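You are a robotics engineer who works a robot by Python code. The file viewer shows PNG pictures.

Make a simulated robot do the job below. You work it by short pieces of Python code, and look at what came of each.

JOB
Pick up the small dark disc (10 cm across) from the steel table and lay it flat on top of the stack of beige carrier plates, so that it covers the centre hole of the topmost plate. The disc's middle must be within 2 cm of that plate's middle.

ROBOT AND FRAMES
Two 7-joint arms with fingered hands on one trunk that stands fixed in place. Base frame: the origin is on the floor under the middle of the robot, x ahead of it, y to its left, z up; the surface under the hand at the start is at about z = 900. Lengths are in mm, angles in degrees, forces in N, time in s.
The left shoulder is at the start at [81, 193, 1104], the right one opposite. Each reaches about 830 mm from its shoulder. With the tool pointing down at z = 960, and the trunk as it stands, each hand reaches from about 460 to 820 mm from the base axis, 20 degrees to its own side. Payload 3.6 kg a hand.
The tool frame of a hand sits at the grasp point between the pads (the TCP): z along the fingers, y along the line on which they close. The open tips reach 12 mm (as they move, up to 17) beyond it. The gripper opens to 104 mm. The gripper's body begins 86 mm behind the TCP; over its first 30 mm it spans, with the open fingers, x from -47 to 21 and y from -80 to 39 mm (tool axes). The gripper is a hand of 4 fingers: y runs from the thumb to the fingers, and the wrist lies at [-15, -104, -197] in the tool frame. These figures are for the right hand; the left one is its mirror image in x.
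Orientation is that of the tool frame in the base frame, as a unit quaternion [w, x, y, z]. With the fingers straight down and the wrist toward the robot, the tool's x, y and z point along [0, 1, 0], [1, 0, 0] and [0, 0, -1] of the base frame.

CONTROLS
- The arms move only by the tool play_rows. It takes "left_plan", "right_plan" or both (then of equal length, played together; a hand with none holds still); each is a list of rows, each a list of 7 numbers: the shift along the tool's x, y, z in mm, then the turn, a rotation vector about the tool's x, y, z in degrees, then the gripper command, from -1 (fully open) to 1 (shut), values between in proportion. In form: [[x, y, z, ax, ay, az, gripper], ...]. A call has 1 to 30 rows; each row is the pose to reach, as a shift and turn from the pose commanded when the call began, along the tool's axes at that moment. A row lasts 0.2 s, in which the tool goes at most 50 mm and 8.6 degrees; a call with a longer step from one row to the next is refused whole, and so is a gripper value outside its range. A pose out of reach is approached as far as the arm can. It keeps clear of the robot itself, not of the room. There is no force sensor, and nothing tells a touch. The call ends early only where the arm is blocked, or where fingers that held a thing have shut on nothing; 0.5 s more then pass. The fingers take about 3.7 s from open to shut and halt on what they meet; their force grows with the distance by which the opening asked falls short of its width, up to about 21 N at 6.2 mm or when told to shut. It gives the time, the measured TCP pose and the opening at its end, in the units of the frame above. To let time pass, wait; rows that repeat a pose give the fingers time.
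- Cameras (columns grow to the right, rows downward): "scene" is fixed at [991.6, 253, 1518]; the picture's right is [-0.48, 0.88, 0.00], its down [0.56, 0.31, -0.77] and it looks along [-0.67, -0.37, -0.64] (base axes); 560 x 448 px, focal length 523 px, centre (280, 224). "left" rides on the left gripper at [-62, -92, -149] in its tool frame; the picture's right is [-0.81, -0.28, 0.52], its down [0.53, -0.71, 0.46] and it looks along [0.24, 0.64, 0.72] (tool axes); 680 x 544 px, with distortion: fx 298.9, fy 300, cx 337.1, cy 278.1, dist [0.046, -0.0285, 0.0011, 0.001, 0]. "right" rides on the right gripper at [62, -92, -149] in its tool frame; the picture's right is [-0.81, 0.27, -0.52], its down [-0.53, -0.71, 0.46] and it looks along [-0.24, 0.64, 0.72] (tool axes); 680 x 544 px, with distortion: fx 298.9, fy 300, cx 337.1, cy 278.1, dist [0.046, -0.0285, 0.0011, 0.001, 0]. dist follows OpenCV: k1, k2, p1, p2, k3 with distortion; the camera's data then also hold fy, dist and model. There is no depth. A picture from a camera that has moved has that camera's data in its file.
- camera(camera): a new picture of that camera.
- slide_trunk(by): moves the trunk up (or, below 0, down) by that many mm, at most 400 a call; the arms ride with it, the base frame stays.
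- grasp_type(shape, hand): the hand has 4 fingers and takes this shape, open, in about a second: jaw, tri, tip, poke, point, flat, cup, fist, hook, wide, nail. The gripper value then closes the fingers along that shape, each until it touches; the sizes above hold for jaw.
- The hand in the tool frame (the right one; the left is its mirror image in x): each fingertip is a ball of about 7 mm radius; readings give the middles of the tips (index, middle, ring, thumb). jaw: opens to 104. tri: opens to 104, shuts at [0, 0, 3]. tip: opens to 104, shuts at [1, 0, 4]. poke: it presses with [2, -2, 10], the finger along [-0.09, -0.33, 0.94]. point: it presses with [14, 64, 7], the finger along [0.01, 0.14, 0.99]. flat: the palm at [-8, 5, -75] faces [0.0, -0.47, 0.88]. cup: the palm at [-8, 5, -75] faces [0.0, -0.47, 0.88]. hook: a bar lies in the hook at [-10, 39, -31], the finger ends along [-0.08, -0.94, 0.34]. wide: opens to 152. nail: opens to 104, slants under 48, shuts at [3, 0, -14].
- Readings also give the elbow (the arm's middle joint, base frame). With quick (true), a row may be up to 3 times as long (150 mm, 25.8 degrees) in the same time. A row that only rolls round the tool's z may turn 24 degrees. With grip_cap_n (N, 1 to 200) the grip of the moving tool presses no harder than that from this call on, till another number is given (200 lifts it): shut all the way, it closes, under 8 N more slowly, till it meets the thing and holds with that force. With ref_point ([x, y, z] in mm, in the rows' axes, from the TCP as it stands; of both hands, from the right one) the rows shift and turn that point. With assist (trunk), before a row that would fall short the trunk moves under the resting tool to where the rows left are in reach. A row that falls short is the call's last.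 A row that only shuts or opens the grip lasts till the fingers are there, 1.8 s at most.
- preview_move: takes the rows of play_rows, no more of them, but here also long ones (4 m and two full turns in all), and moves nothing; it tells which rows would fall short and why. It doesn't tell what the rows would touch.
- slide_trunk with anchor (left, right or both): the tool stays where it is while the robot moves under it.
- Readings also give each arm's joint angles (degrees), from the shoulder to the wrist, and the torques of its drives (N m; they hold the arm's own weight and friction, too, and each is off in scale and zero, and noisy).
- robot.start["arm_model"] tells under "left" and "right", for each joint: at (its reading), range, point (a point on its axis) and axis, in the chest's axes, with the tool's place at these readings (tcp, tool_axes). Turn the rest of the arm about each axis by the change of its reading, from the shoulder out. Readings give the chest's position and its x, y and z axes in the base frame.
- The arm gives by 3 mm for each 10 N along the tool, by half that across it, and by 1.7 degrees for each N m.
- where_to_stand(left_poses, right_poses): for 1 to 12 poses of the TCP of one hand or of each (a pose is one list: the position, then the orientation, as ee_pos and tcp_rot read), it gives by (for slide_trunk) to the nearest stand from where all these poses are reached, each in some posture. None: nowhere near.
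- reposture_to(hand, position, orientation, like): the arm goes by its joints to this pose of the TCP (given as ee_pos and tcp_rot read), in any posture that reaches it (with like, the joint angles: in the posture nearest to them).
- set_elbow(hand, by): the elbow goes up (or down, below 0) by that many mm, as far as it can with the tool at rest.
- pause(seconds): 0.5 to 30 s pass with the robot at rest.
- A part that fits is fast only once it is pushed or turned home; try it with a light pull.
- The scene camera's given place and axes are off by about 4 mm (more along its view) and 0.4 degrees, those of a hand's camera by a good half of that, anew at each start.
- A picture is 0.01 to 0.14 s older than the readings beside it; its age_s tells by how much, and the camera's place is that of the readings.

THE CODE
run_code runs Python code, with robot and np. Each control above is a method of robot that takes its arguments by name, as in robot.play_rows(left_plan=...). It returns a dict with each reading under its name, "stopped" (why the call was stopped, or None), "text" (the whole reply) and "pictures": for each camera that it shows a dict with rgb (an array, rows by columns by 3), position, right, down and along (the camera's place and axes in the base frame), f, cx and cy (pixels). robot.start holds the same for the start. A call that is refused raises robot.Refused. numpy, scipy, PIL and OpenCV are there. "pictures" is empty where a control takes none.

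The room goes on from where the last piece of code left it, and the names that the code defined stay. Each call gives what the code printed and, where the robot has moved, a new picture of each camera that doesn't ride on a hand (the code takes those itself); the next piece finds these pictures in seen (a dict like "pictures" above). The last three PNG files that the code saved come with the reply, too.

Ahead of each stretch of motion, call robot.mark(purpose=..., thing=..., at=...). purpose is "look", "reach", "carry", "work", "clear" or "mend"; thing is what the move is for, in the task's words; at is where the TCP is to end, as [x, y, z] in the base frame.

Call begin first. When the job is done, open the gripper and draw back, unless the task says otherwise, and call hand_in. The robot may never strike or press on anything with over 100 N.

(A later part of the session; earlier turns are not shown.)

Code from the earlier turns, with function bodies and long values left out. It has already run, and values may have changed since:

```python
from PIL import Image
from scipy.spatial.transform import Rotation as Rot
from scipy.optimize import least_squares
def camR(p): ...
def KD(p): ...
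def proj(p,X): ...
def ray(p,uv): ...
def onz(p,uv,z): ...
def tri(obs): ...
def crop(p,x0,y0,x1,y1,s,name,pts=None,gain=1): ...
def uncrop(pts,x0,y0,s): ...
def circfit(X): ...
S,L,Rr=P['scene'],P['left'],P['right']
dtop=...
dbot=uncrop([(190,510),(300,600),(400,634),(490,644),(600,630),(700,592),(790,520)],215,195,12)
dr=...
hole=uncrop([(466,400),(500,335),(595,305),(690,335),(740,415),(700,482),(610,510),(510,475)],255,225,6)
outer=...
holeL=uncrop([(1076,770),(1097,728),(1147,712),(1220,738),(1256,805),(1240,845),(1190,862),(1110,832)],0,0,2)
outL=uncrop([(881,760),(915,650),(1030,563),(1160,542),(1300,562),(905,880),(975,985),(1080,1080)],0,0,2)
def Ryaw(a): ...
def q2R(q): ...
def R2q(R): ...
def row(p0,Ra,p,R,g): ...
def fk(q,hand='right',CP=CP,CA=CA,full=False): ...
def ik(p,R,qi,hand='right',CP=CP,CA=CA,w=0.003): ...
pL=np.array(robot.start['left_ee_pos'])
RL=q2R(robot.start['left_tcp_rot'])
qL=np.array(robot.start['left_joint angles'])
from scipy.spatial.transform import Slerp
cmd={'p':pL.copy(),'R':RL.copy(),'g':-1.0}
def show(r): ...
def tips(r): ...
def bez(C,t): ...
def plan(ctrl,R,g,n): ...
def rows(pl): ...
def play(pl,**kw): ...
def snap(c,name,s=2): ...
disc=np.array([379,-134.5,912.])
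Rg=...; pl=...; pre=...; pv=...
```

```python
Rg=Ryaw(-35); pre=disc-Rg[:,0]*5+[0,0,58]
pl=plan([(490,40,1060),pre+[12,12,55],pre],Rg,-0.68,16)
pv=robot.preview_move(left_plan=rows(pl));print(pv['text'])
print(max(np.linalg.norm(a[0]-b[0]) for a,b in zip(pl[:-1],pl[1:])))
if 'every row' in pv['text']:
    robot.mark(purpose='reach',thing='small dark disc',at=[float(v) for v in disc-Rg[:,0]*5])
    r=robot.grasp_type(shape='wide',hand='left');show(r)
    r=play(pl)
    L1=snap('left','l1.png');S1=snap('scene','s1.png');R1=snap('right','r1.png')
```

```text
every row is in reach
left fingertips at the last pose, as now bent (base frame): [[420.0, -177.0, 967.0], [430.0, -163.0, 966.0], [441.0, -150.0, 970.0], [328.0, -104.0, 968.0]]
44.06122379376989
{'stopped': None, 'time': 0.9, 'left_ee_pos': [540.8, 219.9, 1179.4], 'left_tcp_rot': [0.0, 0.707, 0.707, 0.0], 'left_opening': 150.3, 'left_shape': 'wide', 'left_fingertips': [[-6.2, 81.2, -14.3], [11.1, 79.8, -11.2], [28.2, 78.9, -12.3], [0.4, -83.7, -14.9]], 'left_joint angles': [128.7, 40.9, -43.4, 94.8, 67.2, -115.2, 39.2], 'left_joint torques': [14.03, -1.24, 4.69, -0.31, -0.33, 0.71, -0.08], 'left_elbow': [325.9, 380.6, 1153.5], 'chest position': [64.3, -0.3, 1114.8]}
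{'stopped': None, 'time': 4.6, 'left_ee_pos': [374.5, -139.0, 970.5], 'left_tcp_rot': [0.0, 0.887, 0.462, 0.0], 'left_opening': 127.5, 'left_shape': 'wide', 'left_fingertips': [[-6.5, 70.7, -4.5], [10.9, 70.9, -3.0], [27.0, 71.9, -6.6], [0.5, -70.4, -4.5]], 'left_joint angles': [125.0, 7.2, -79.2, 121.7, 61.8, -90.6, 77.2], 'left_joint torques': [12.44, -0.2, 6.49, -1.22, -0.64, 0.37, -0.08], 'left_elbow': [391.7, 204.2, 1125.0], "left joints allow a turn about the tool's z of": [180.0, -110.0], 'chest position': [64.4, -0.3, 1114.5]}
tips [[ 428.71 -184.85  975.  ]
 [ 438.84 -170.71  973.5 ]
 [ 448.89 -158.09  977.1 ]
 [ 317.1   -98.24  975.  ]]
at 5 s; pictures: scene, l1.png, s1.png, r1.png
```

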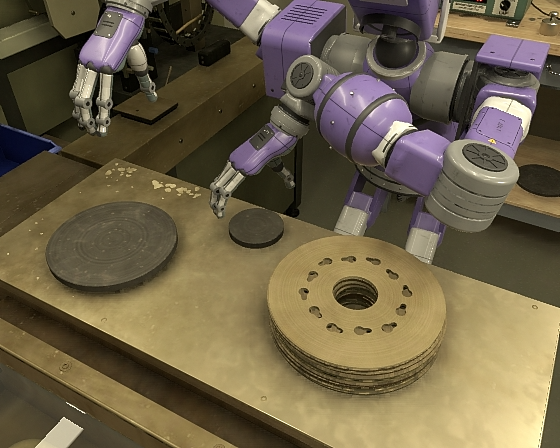

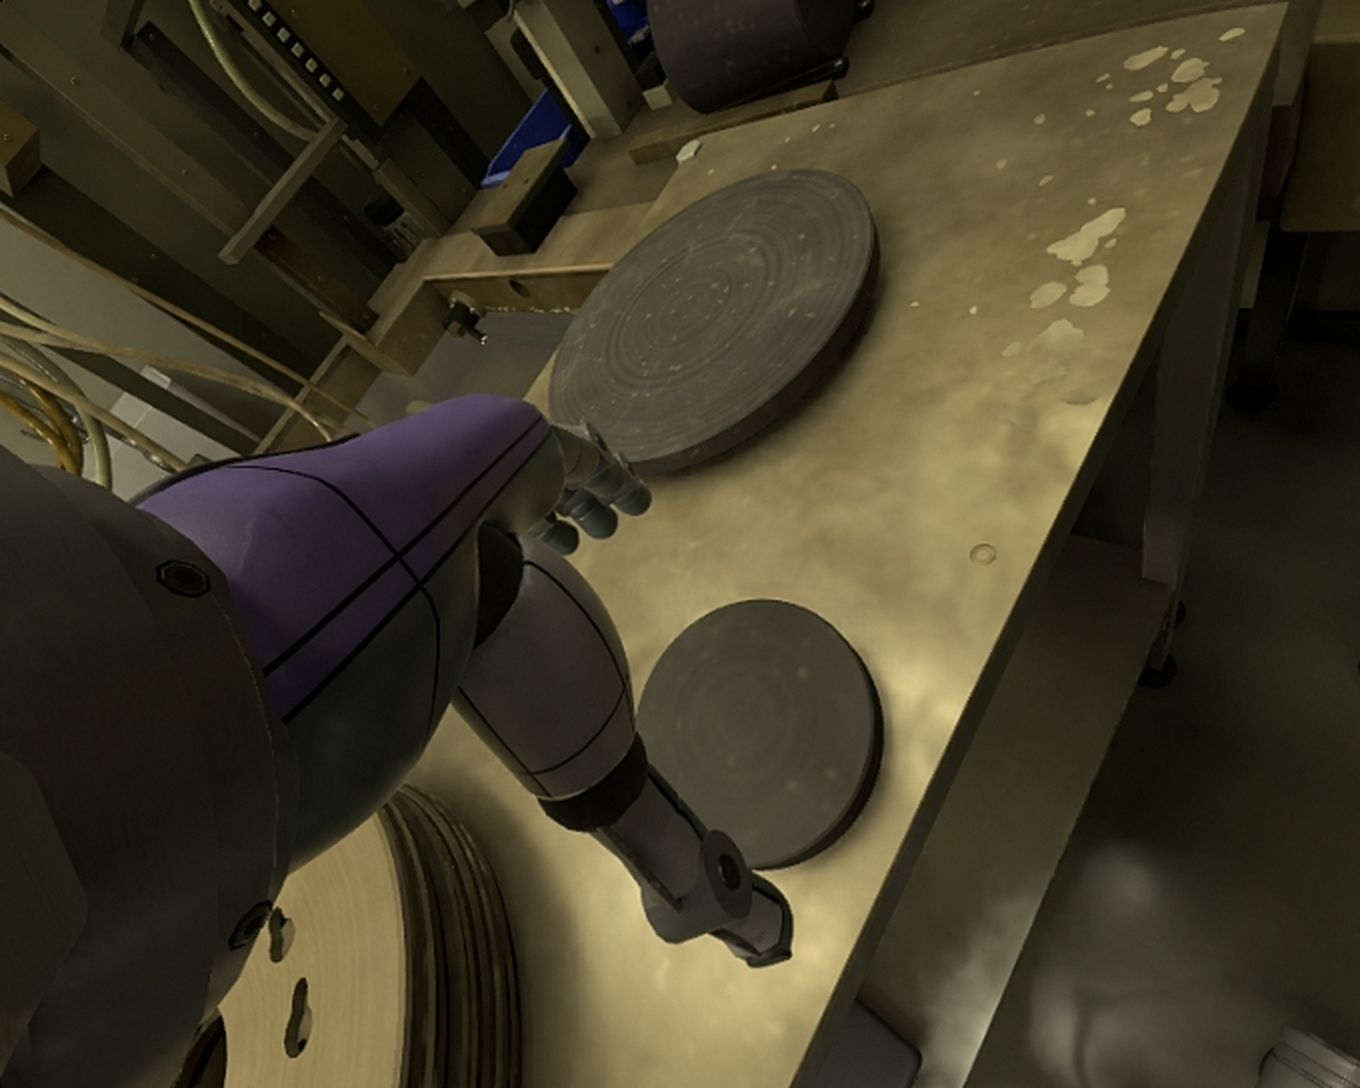

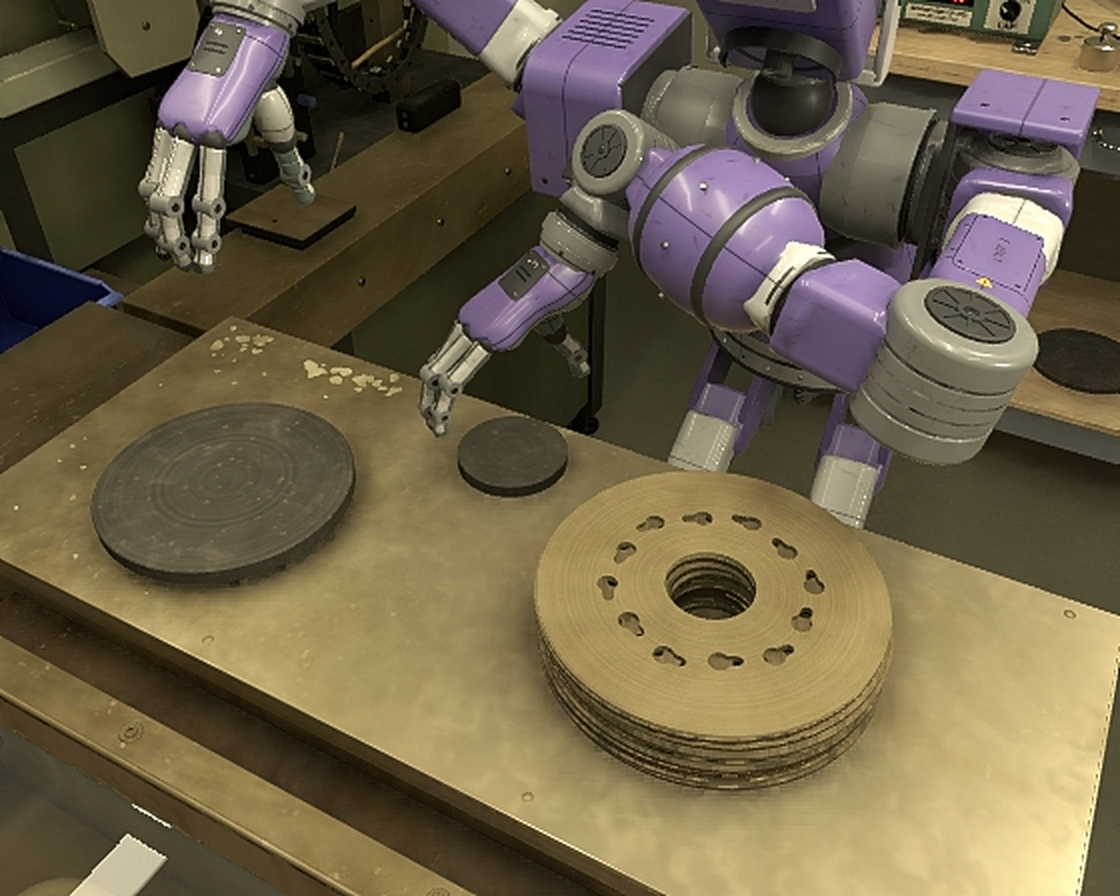

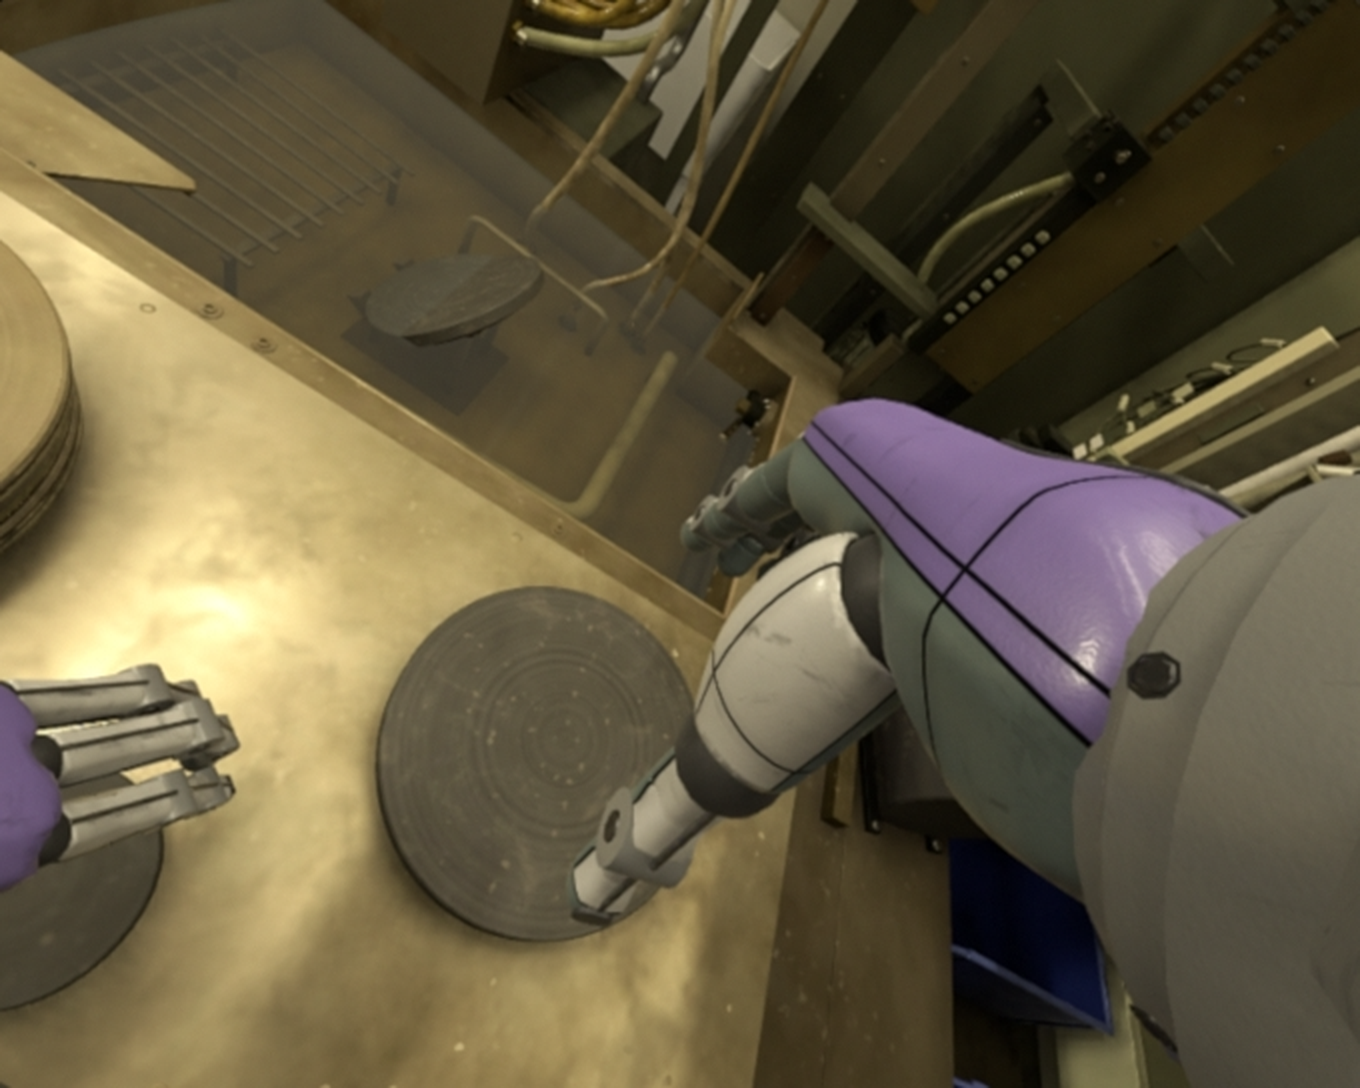

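```python
from scipy.ndimage import map_coordinates, gaussian_filter
def circ(c,r,n=90,a0=0,a1=360):
    a=np.radians(np.linspace(a0,a1,n,endpoint=False)); return np.c_[c[0]+r*np.cos(a),c[1]+r*np.sin(a),np.full(n,c[2])]
crop(L1,305,285,455,450,7,'a.png',pts=[(proj(L1,circ(disc,50)),(255,0,0)),(proj(L1,circ(disc-[0,0,12],50)),(0,255,255))],gain=1.6)
crop(L1,470,0,660,300,4,'b.png',gain=1.4)
crop(S,90,150,240,225,9,'c.png',gain=1.2)
print({k:v for k,v in L1.items() if k!='rgb'})
for uv in [(1232,34),(1188,70),(1141,117),(1048,294),(983,553),(1039,119),(1001,163),(1046,180),(914,304),(973,310),(1286,3)]:
    X=onz(L1,uncrop([uv],0,0,2),900)[0];print(uv,X,(proj(S,X)[0]-[90,150]+.5)*9,proj(Rr,X)[0]*2+.5)
```

```text
{'position': array([ 264.5, -135.5, 1119.2]), 'right': array([-0.69, -0.5 , -0.52]), 'down': array([-0.28,  0.85, -0.45]), 'along': array([ 0.67, -0.17, -0.73]), 'f': 298.9, 'cx': 337.1, 'cy': 278.1, 'fy': 300.0, 'dist': array([ 0.05, -0.03,  0.  ,  0.  ,  0.  ]), 'model': 'radial', 'age_s': 0.021}
(1232, 34) [ 335.08 -507.88  900.  ] [243.97 137.66] [ 688.85 1257.16]
(1188, 70) [ 346.5  -485.95  900.  ] [281.32 186.07] [ 661.2  1217.76]
(1141, 117) [ 356.53 -457.61  900.  ] [345.11 240.53] [ 622.93 1177.74]
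(1048, 294) [ 357.48 -353.8   900.  ] [700.39 370.58] [ 447.19 1114.28]
(983, 553) [ 334.31 -231.58  900.  ] [1217.5  476. ] [ 161.09 1088.25]
(1039, 119) [ 403.28 -468.69  900.  ] [166.39 330.52] [ 664.97 1073.57]
(1001, 163) [ 410.33 -439.97  900.  ] [241.62 383.22] [ 628.05 1041.47]
(1046, 180) [ 383.69 -423.46  900.  ] [379.89 342.61] [ 587.06 1091.8 ]
(914, 304) [ 414.29 -349.07  900.  ] [551.47 514.06] [492.95 975.33]
(973, 310) [ 384.8  -345.24  900.  ] [653.   446.55] [ 459.37 1039.88]
(1286, 3) [ 318.01 -526.89  900.  ] [233.12  82.59] [ 709.6  1308.62]
at 5 s; pictures: a.png, b.png, c.png
```

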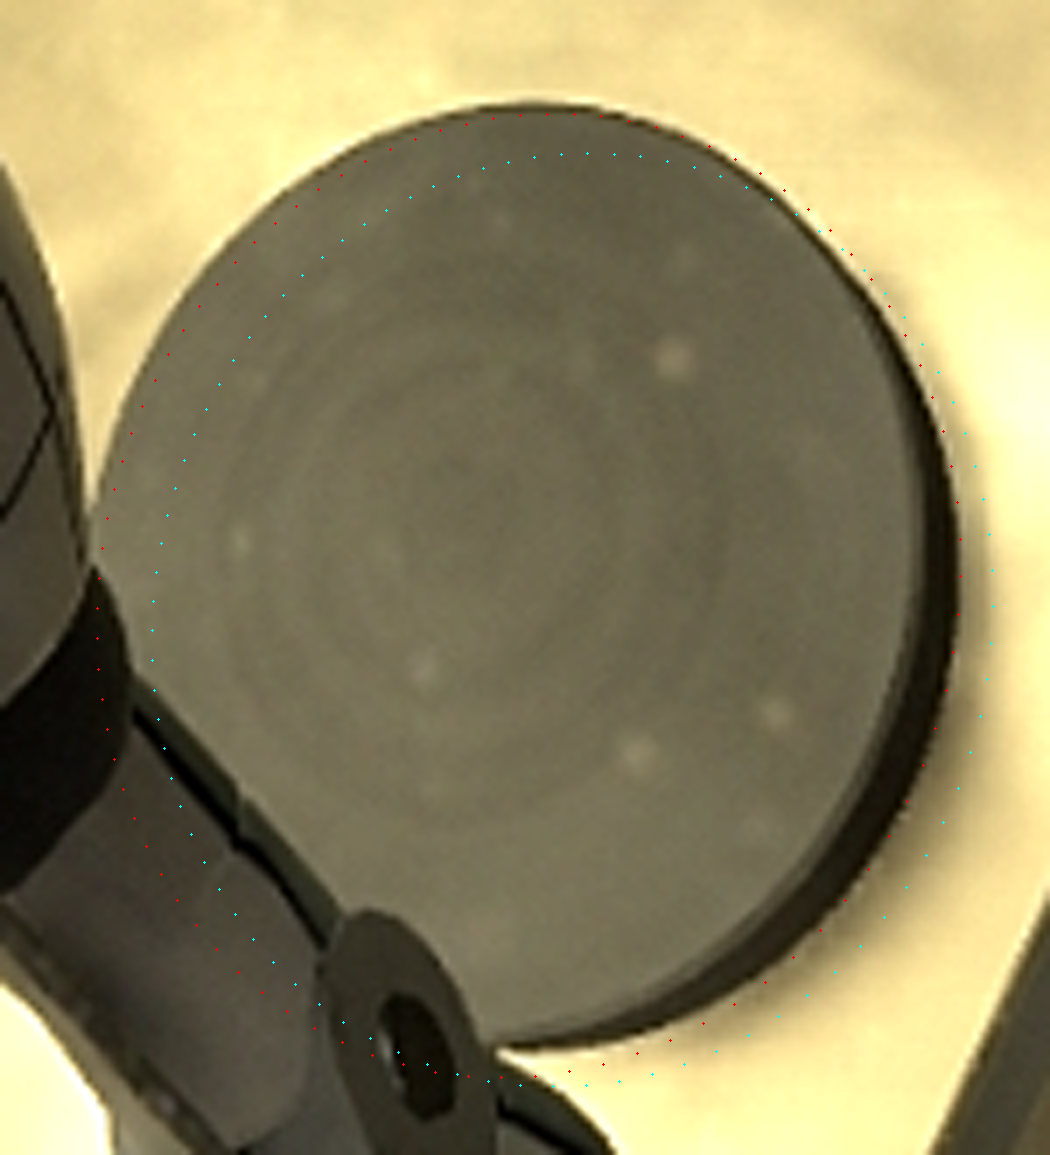

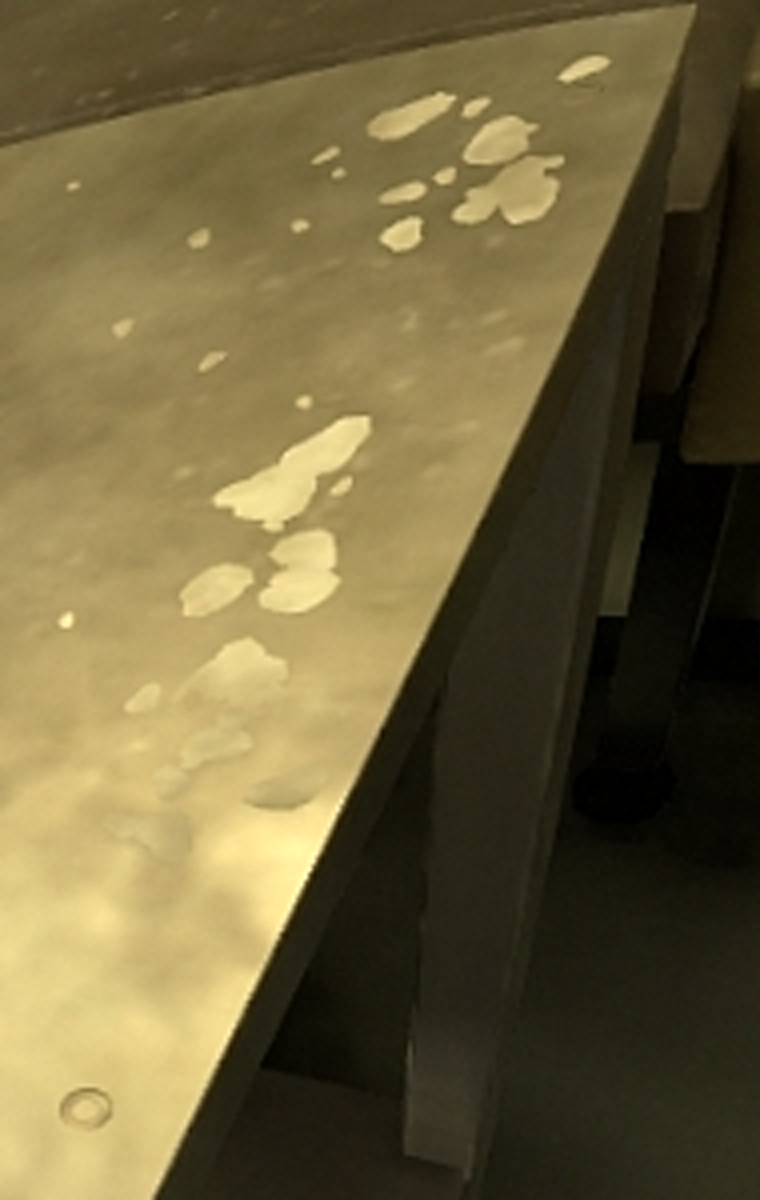

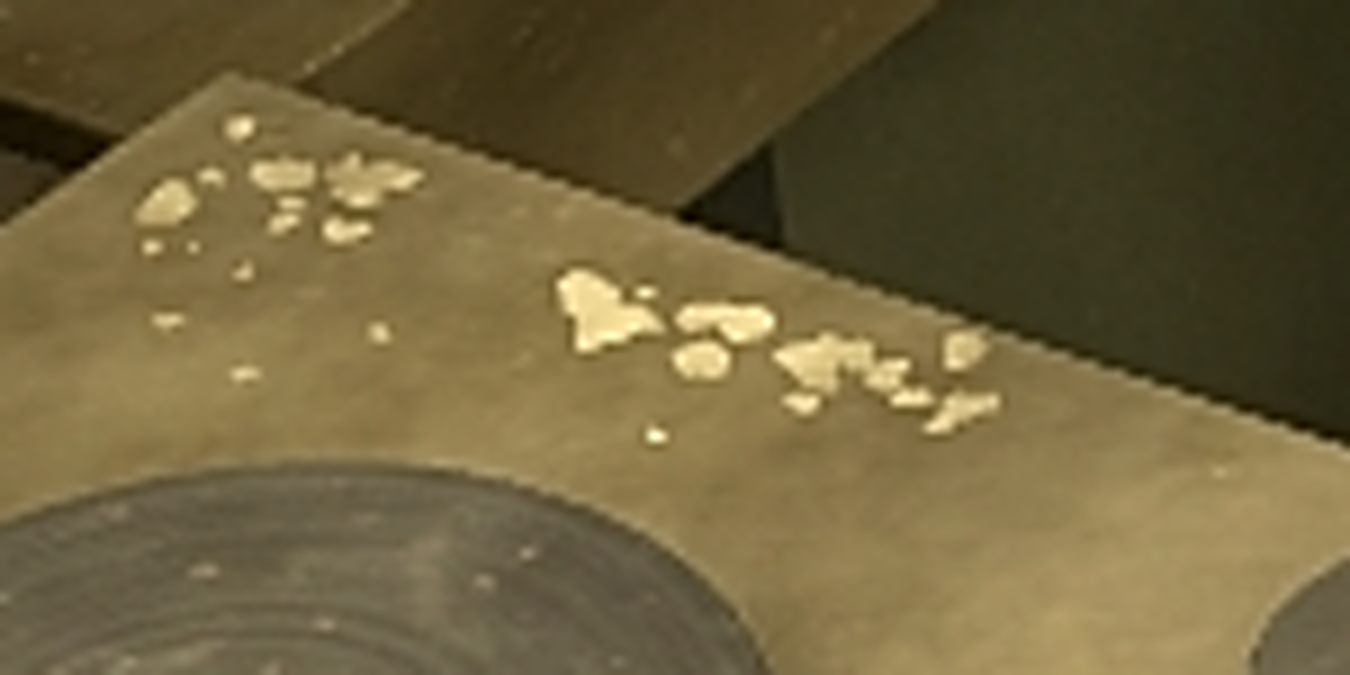

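```python
def corr(p,e):
    Rc=camR(p); q=dict(p); q['position']=p['position']+e[:3]@Rc
    Rn=Rot.from_rotvec(e[3:6],degrees=True).as_matrix()@Rc
    q['right'],q['down'],q['along']=Rn; return q
uL=lambda p:uncrop([p],470,0,4)[0]; uS=lambda p:uncrop([p],90,150,9)[0]; u2=lambda p:uncrop([p],0,0,2)[0]
uD=lambda p:uncrop([p],305,285,7)[0]
V={'S':(S,0),'L':(L,1),'L1':(L1,1),'R':(Rr,2)}
tab=[{'L1':uL((583,69)),'S':uS((239,127))},{'L1':uL((402,234)),'S':uS((344,230))},{'L1':uL((199,238)),'S':uS((168,321))},
{'L1':uL((122,328)),'S':uS((244,374))},{'L1':uL((212,361)),'S':uS((379,333))},{'L1':uL((66,620)),'S':uS((656,435)),'R':u2((459,1046))},
{'L1':uL((216,590)),'S':uS((701,360))},{'L1':uL((144,698)),'S':uS((802,403))},
{'S':uncrop([(52,1041)],255,225,6)[0],'L':u2((1022.5,523)),'R':u2((148,308))},{'S':u2((207.5,639.5)),'R':u2((516.5,537))}]
dsk=[{'L1':uD((673,358)),'S':uncrop([(391,253)],215,195,12)[0],'R':uncrop([(165,767)],0,360,7)[0]},
{'L1':uD((240,540)),'S':uncrop([(498,473)],215,195,12)[0],'R':uncrop([(90,308)],0,360,7)[0]},
{'L1':uD((776,713)),'S':uncrop([(625,209)],215,195,12)[0]},{'L1':uD((638,752)),'S':uncrop([(654,265)],215,195,12)[0]}]
dL=uncrop([(97,500),(135,380),(200,275),(300,180),(420,118),(530,101),(640,118),(760,185),(860,300),(912,420),(925,530),(905,690),(850,820),(760,935),(650,1008),(540,1040)],305,285,7)
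dLb=uncrop([(945,450),(961,570),(945,700),(890,835),(800,945),(700,1015),(600,1047)],305,285,7)
def res(x):
    E=x[:18].reshape(3,6); zt,th,dx,dy,dr_,sx,sy,sz,sr,hr=x[18:28]
    C={k:corr(p,E[i]) for k,(p,i) in V.items()}
    out=[E[0]/[4,4,6,.4,.4,.4]*1.5,E[1]/[2.2,2.2,3.3,.22,.22,.22]*1.5,E[2]/[2.2,2.2,3.3,.22,.22,.22]*1.5,[(dr_-50)/1.0]]
    XY=x[28:].reshape(-1,2)
    for j,o in enumerate(tab+dsk):
        X=np.r_[XY[j],zt if j<len(tab) else zt+th]
        for k,uv in o.items(): out.append((proj(C[k],X)[0]-uv)/0.6)
    def cr(k,uv,c,z,r,s): out.append((np.linalg.norm(onz(C[k],uv,z)[:,:2]-c,axis=1)-r)/s)
    cr('S',dtop,[dx,dy],zt+th,dr_,1.5);cr('S',dbot,[dx,dy],zt,dr_,1.5);cr('R',dr,[dx,dy],zt+th,dr_,1);cr('L1',dL,[dx,dy],zt+th,dr_,.7);cr('L1',dLb,[dx,dy],zt,dr_,.7)
    cr('S',hole,[sx,sy],sz,hr,1.5);cr('L',holeL,[sx,sy],sz,hr,1.2);cr('S',outer,[sx,sy],sz,sr,1.5);cr('L',outL,[sx,sy],sz,sr,1.2)
    return np.concatenate(out)
x0=np.r_[np.zeros(18),900,12,380,-135,50,493,100,966,126,32,np.concatenate([onz(S,o['S'],900)[0,:2] for o in tab+dsk])]
s=least_squares(res,x0);cov=np.linalg.inv(s.jac.T@s.jac)
E=s.x[:18].reshape(3,6);print(E);print(s.x[18:28]);print(np.sqrt(np.diag(cov))[18:28]);print(2*s.cost,len(s.fun))
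for z in (908,910,912,914): print(z,circfit(onz(L1,dL,z)),circfit(onz(L1,dLb,z-12)))
T=tips(r)
crop(L1,250,200,430,500,4,'a.png',pts=[(proj(L1,T),(255,0,0)),(proj(corr(L1,E[1]),T),(0,255,0))],gain=2)
```

```text
[[-3.14  2.84 -3.74  0.1  -0.17 -0.41]
 [-0.23  1.43 -2.17  0.01 -0.07  0.  ]
 [ 0.02 -0.5   0.21 -0.16  0.06  0.01]]
[ 899.14   12.8   381.04 -133.38   49.82  492.23  100.24  958.41  127.22
   32.82]
[1.65 0.55 1.13 1.06 0.21 1.23 1.   1.93 0.54 0.35]
49.518704153087064 177
908 [ 384.55 -134.93   50.62    0.27] [ 384.22 -135.08   50.36    0.04]
910 [ 383.41 -134.94   50.14    0.26] [ 383.15 -135.09   49.91    0.04]
912 [ 382.27 -134.94   49.66    0.26] [ 382.08 -135.09   49.46    0.04]
914 [ 381.14 -134.95   49.19    0.26] [ 381.01 -135.09   49.01    0.04]
at 5 s; pictures: a.png
```

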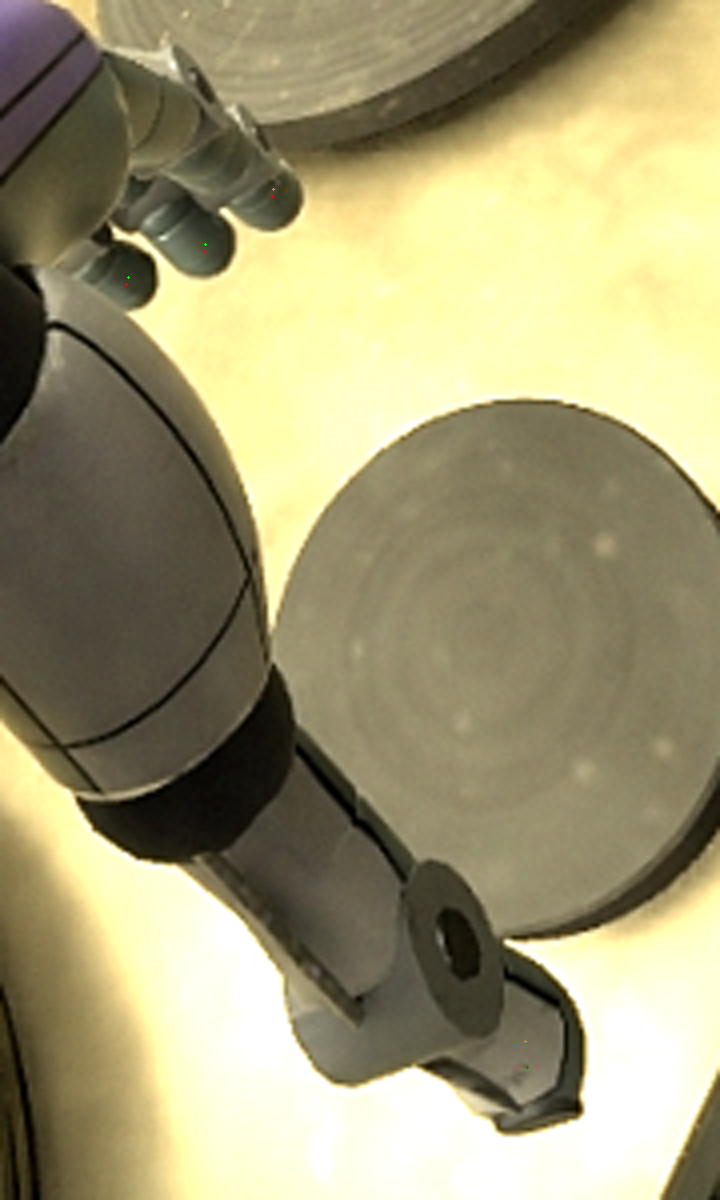

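```python
disc=np.array([382,-134.3,911.5])
gp=disc-Rg[:,0]*4.5; gp[2]=910.8
r=play(plan([gp+[0,0,25],gp],Rg,-0.53,7))
L2=snap('left','l2.png');S2=robot.camera(camera='scene')['pictures']['scene']
crop(S2,195,150,325,265,8,'a.png',pts=[(proj(corr(S2,E[0]),tips(r)),(255,0,0))])
crop(L2,260,210,440,500,4,'b.png',pts=[(proj(L2,tips(r)),(255,0,0)),(proj(L2,circ(disc,50)),(0,255,0))],gain=1.7)
```

```text
{'stopped': None, 'time': 6.5, 'left_ee_pos': [380.0, -137.8, 910.3], 'left_tcp_rot': [-0.001, 0.887, 0.462, -0.001], 'left_opening': 116.9, 'left_shape': 'wide', 'left_fingertips': [[-6.6, 59.9, 1.0], [11.2, 62.8, 0.5], [26.9, 66.0, -3.7], [0.5, -54.4, 1.3]], 'left_joint angles': [119.1, 8.4, -87.0, 122.5, 52.4, -86.5, 78.7], 'left_joint torques': [12.89, -0.31, 6.93, -0.15, -0.63, 0.28, -0.01], 'left_elbow': [392.3, 207.9, 1089.5], "left joints allow a turn about the tool's z of": [190.0, -100.0], 'chest position': [63.9, -0.3, 1116.6]}
tips [[ 425.3  -177.54  909.14]
 [ 437.88 -164.62  909.62]
 [ 449.51 -153.59  913.8 ]
 [ 335.71 -106.21  909.15]]
at 7 s; pictures: scene, l2.png, a.png, b.png
```

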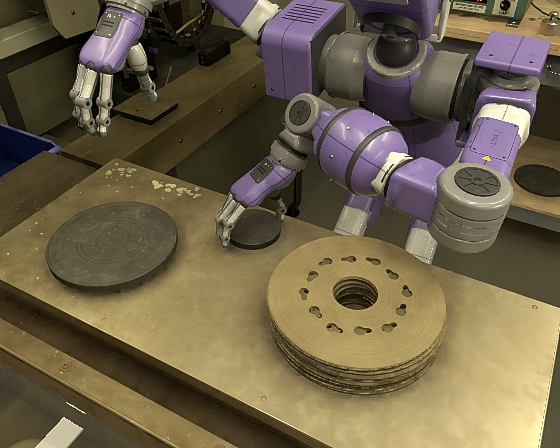

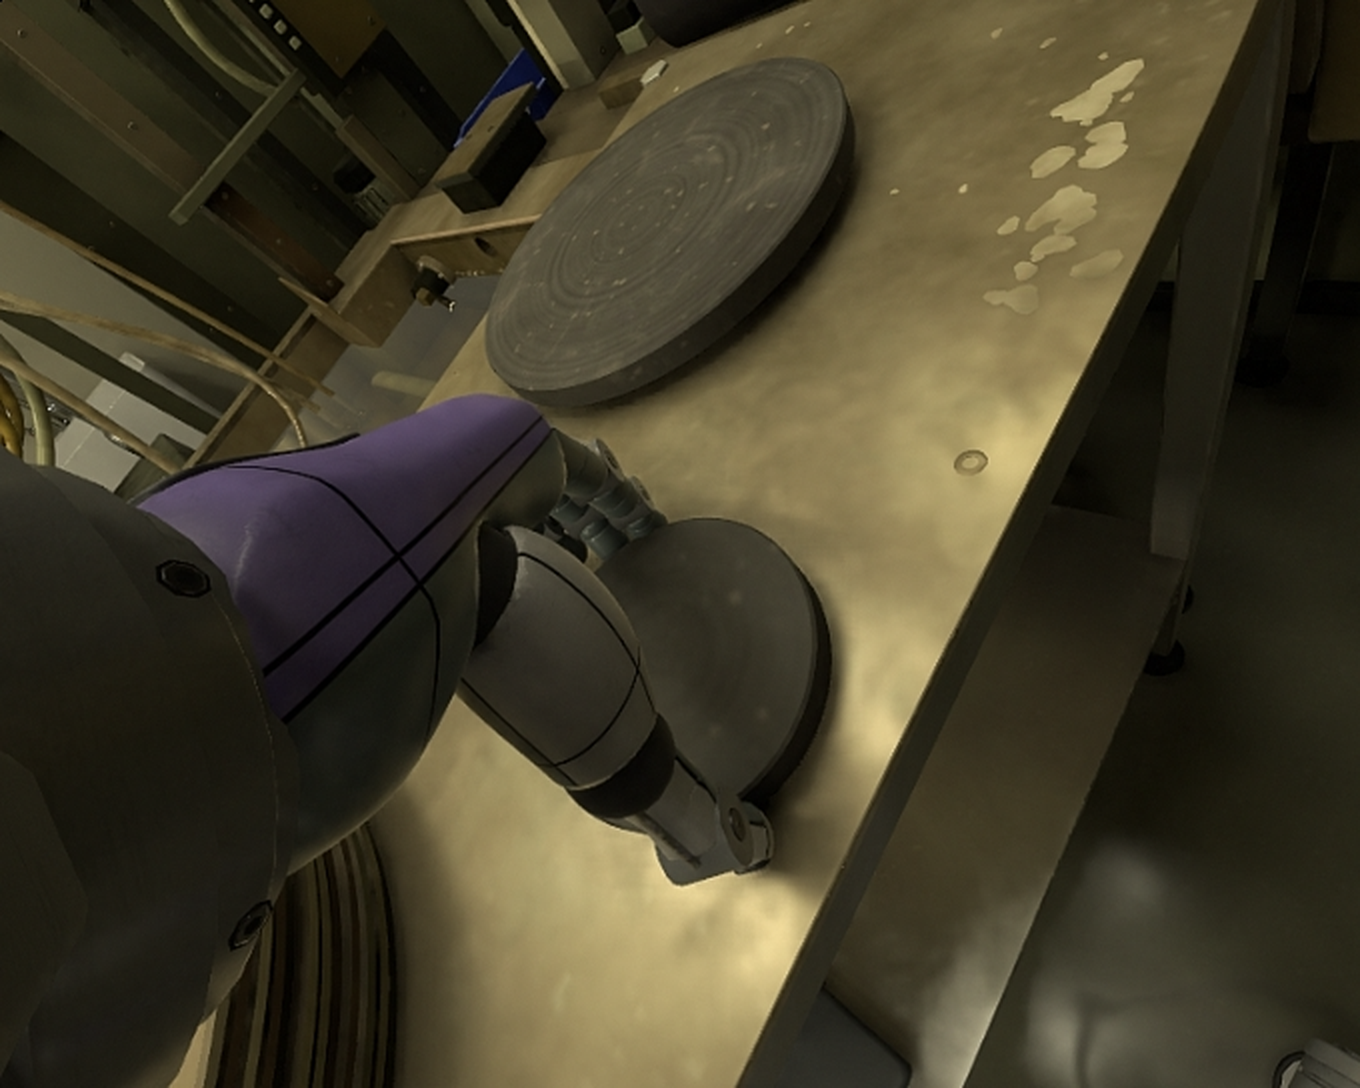

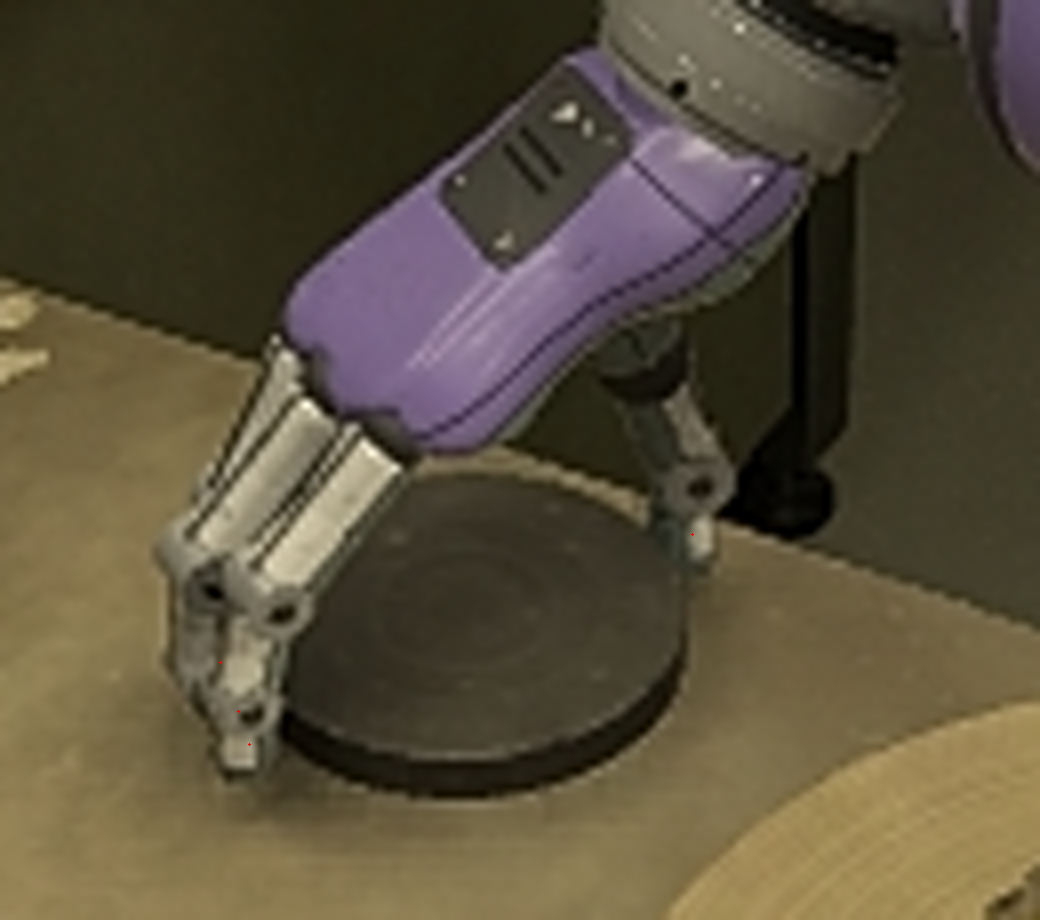

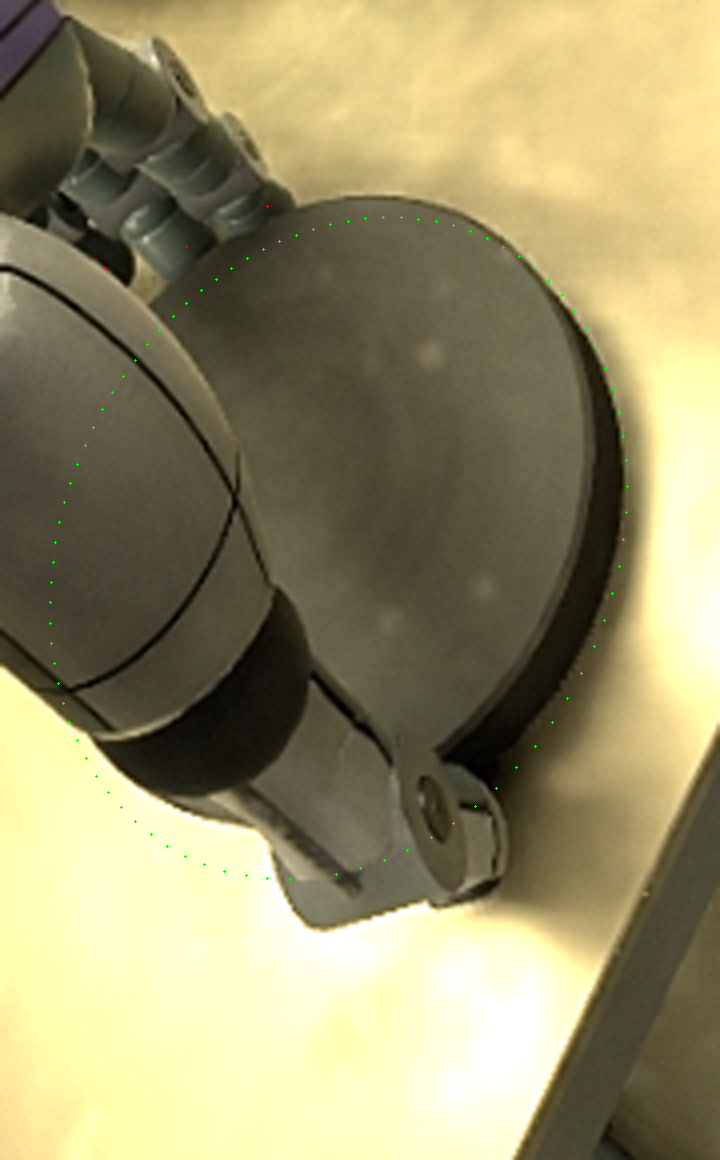

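```python
for a,b in [((983,553.5),(970,461.5)),((973,310),(963,188)),((914,304),(894,191.5)),((1048,294.5),(1053,161))]:
    print(tri([(L1,u2(a)),(L2,u2(b))]), tri([(corr(L1,E[1]),u2(a)),(corr(L2,E[1]),u2(b))])[0])
d2=uncrop([(155,300),(220,246),(300,208),(375,195),(450,207),(520,258),(575,340),(594,430),(585,530),(545,630),(490,705),(445,745)],260,210,4)
d2b=uncrop([(610,385),(623,470),(612,580),(570,680),(520,740)],260,210,4)
for z in (909,911,913): print(z,circfit(onz(L2,d2,z)),circfit(onz(L2,d2b,z-12.3)))
d2s=uncrop([(420,474),(520,475),(620,507),(680,580),(660,675),(570,740),(460,760),(360,742),(295,705)],195,150,8)
print(circfit(onz(corr(S2,E[0]),d2s,911.9)))
```

```text
(array([ 336.68, -233.53,  894.34]), [array([-1.1,  0.1]), array([ 1.4, -0.2])]) [ 334.69 -231.82  895.46]
(array([ 387.3 , -348.2 ,  896.62]), [array([-0.9,  0.2]), array([ 1. , -0.4])]) [ 385.28 -346.52  897.63]
(array([ 417.81, -352.76,  895.84]), [array([-0.8,  0.3]), array([ 0.9, -0.4])]) [ 415.77 -351.07  896.82]
(array([ 360.36, -358.81,  894.51]), [array([-0.9,  0.2]), array([ 1.1, -0.3])]) [ 358.34 -357.13  895.53]
909 [ 390.14 -137.7    50.08    0.27] [ 389.31 -136.99   50.01    0.2 ]
911 [ 388.53 -137.65   49.41    0.26] [ 387.83 -136.95   49.4     0.2 ]
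913 [ 386.92 -137.6    48.74    0.26] [ 386.35 -136.91   48.78    0.19]
[ 386.16 -136.73   50.      0.69]
at 7 s; pictures: none, as the robot has not moved
```

```python
gp2=cmd['p']-[0,0,2.5]
r=play([(gp2,Rg,-0.53),(gp2,Rg,1.0)])
L3=snap('left','l3.png');S3=robot.camera(camera='scene')['pictures']['scene']
crop(S3,195,150,325,265,8,'a.png',pts=[(proj(corr(S3,E[0]),tips(r)),(255,0,0))])
crop(L3,260,210,440,500,4,'b.png',pts=[(proj(L3,tips(r)),(255,0,0)),(proj(L3,circ(disc,50)),(0,255,0))],gain=1.7)
rgrip=r
```

```text
{'stopped': None, 'time': 8.8, 'left_ee_pos': [379.6, -138.3, 910.1], 'left_tcp_rot': [0.002, 0.888, 0.46, 0.002], 'left_opening': 97.0, 'left_shape': 'wide', 'left_fingertips': [[-5.1, 58.8, 2.1], [10.8, 58.3, 3.4], [28.0, 53.8, -0.4], [0.2, -51.5, 4.9]], 'left_joint angles': [119.0, 8.2, -87.1, 122.6, 51.9, -86.5, 78.9], 'left_joint torques': [10.85, -0.21, 4.05, -0.08, 0.32, 0.06, 0.0], 'left_elbow': [393.6, 209.4, 1088.2], "left joints allow a turn about the tool's z of": [190.0, -90.0], 'chest position': [63.6, -0.1, 1116.7]}
tips [[ 424.7  -176.39  908.31]
 [ 433.47 -163.11  907.03]
 [ 439.7  -146.46  910.84]
 [ 337.68 -108.44  904.92]]
at 9 s; pictures: scene, l3.png, a.png, b.png
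```

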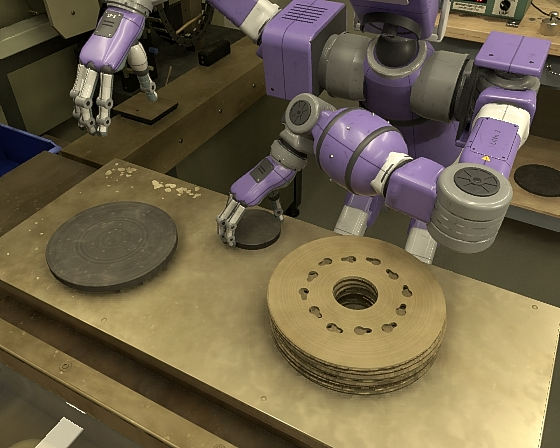

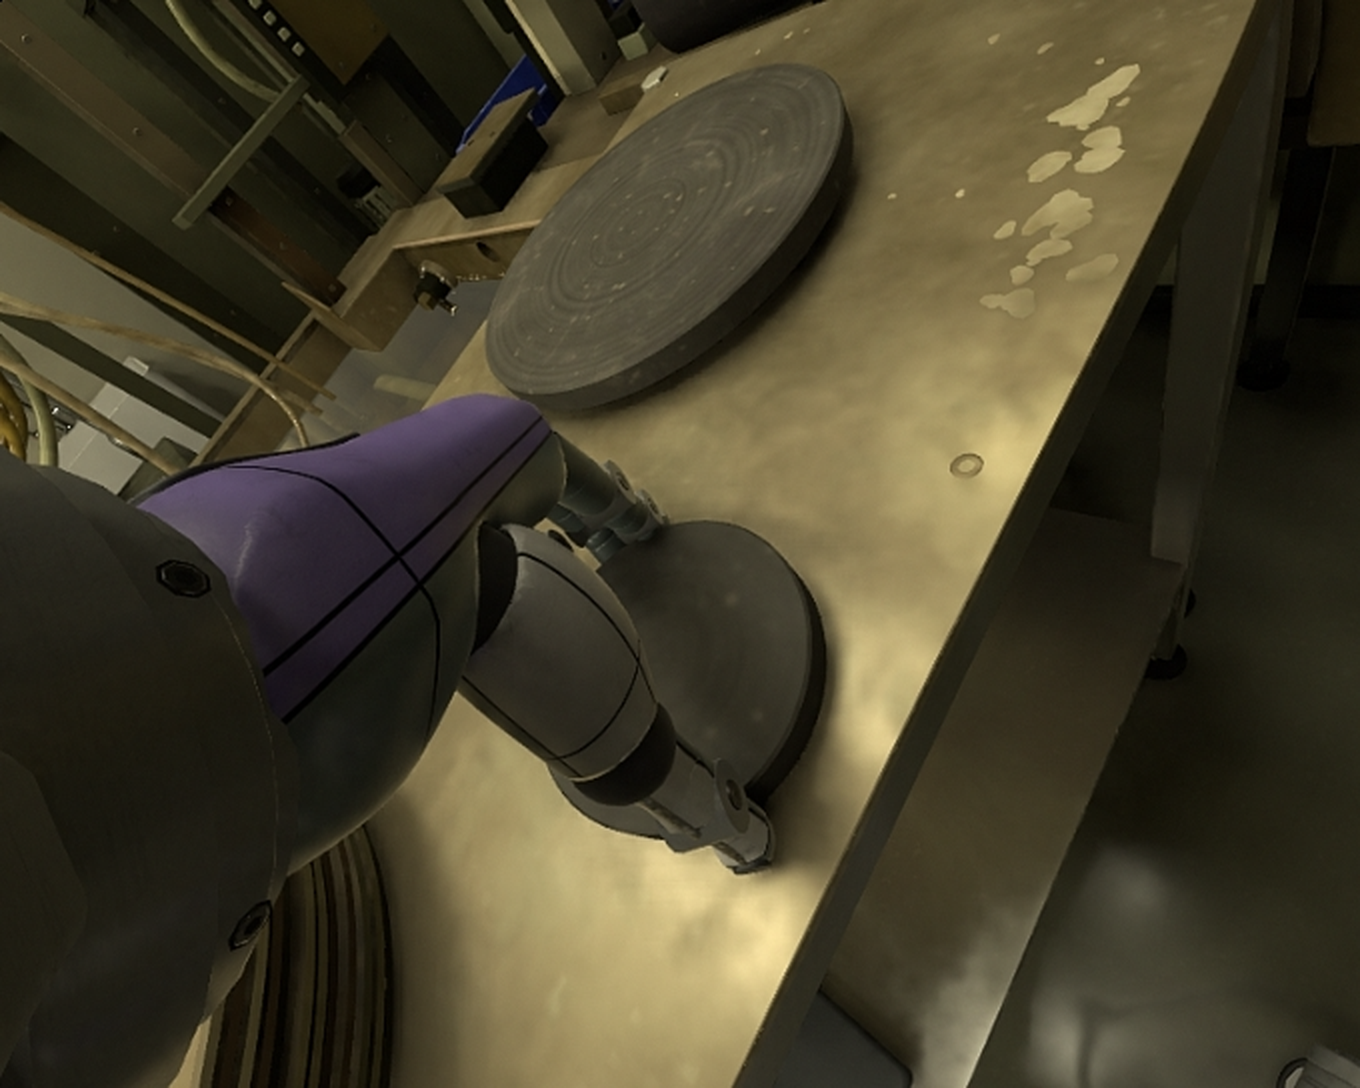

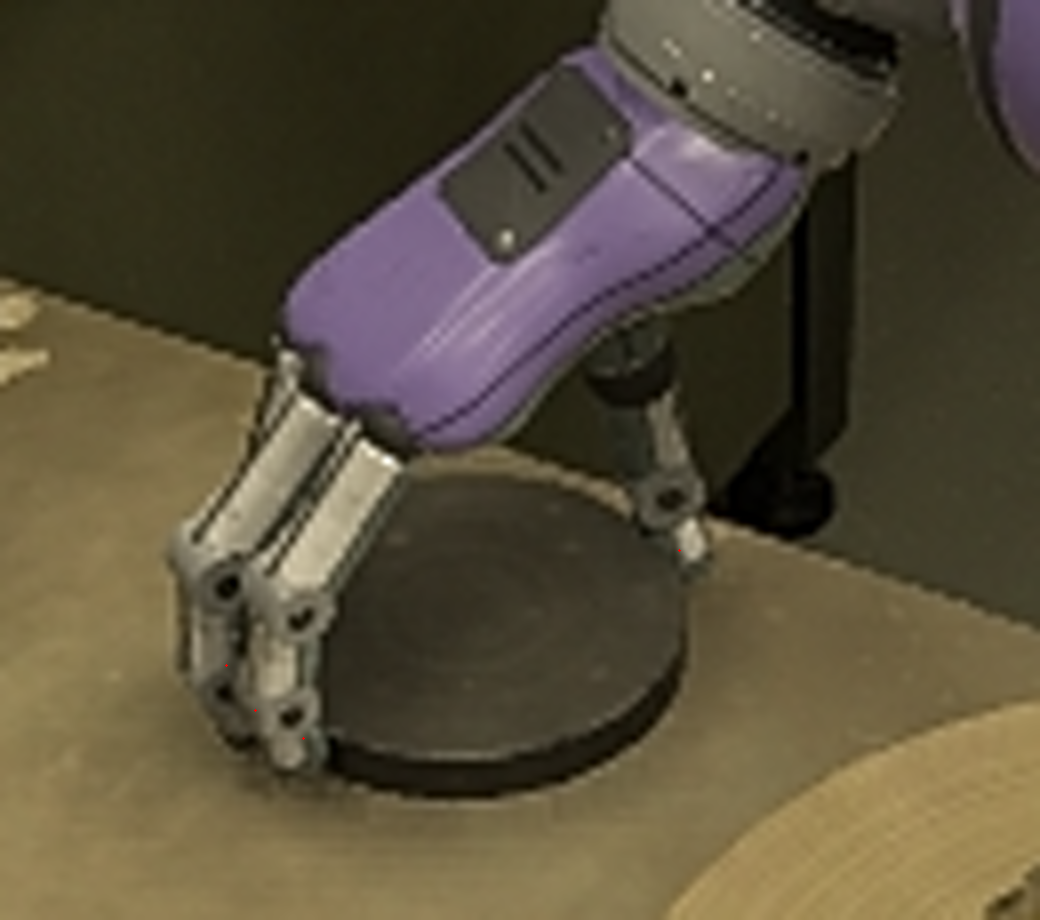

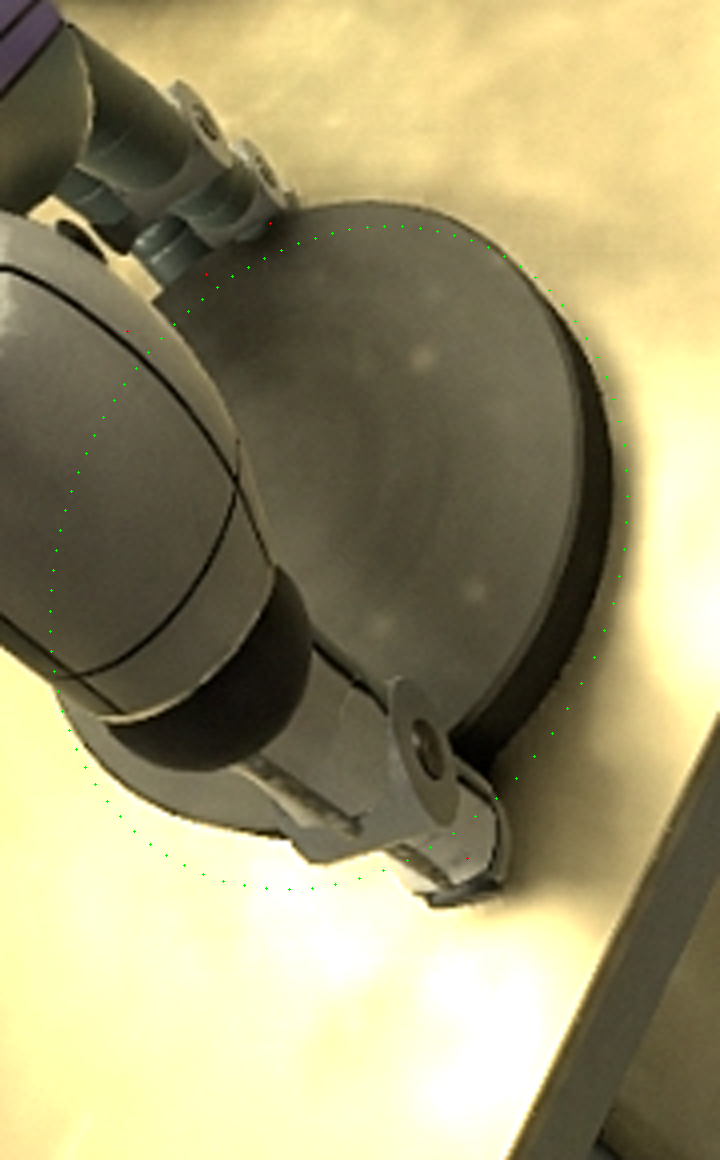

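```python
robot.mark(purpose='carry',thing='small dark disc',at=[485.,99.,970.])
r=play(plan([cmd['p']+[0,0,32]],Rg,1.0,5))
L4=snap('left','l4.png');S4=robot.camera(camera='scene')['pictures']['scene']
crop(S4,195,150,325,265,8,'a.png',pts=[(proj(corr(S4,E[0]),tips(r)),(255,0,0))])
crop(L4,260,210,440,500,4,'b.png',pts=[(proj(L4,tips(r)),(255,0,0))],gain=1.7)
```

```text
{'stopped': None, 'time': 10.1, 'left_ee_pos': [378.9, -138.0, 940.5], 'left_tcp_rot': [-0.001, 0.888, 0.461, 0.0], 'left_opening': 96.5, 'left_shape': 'wide', 'left_fingertips': [[-6.1, 58.0, 3.2], [13.0, 57.5, 4.3], [27.9, 52.3, -0.1], [-1.1, -52.0, 2.6]], 'left_joint angles': [121.6, 7.9, -82.8, 122.2, 57.0, -88.8, 77.6], 'left_joint torques': [13.72, -0.32, 7.29, -1.16, -0.7, 0.27, -0.04], 'left_elbow': [393.6, 204.6, 1106.3], "left joints allow a turn about the tool's z of": [180.0, -100.0], 'chest position': [64.0, -0.3, 1116.6]}
tips [[ 422.82 -176.36  937.19]
 [ 433.4  -160.45  936.11]
 [ 437.73 -145.28  940.53]
 [ 335.74 -108.97  937.99]]
at 10 s; pictures: scene, l4.png, a.png, b.png
```

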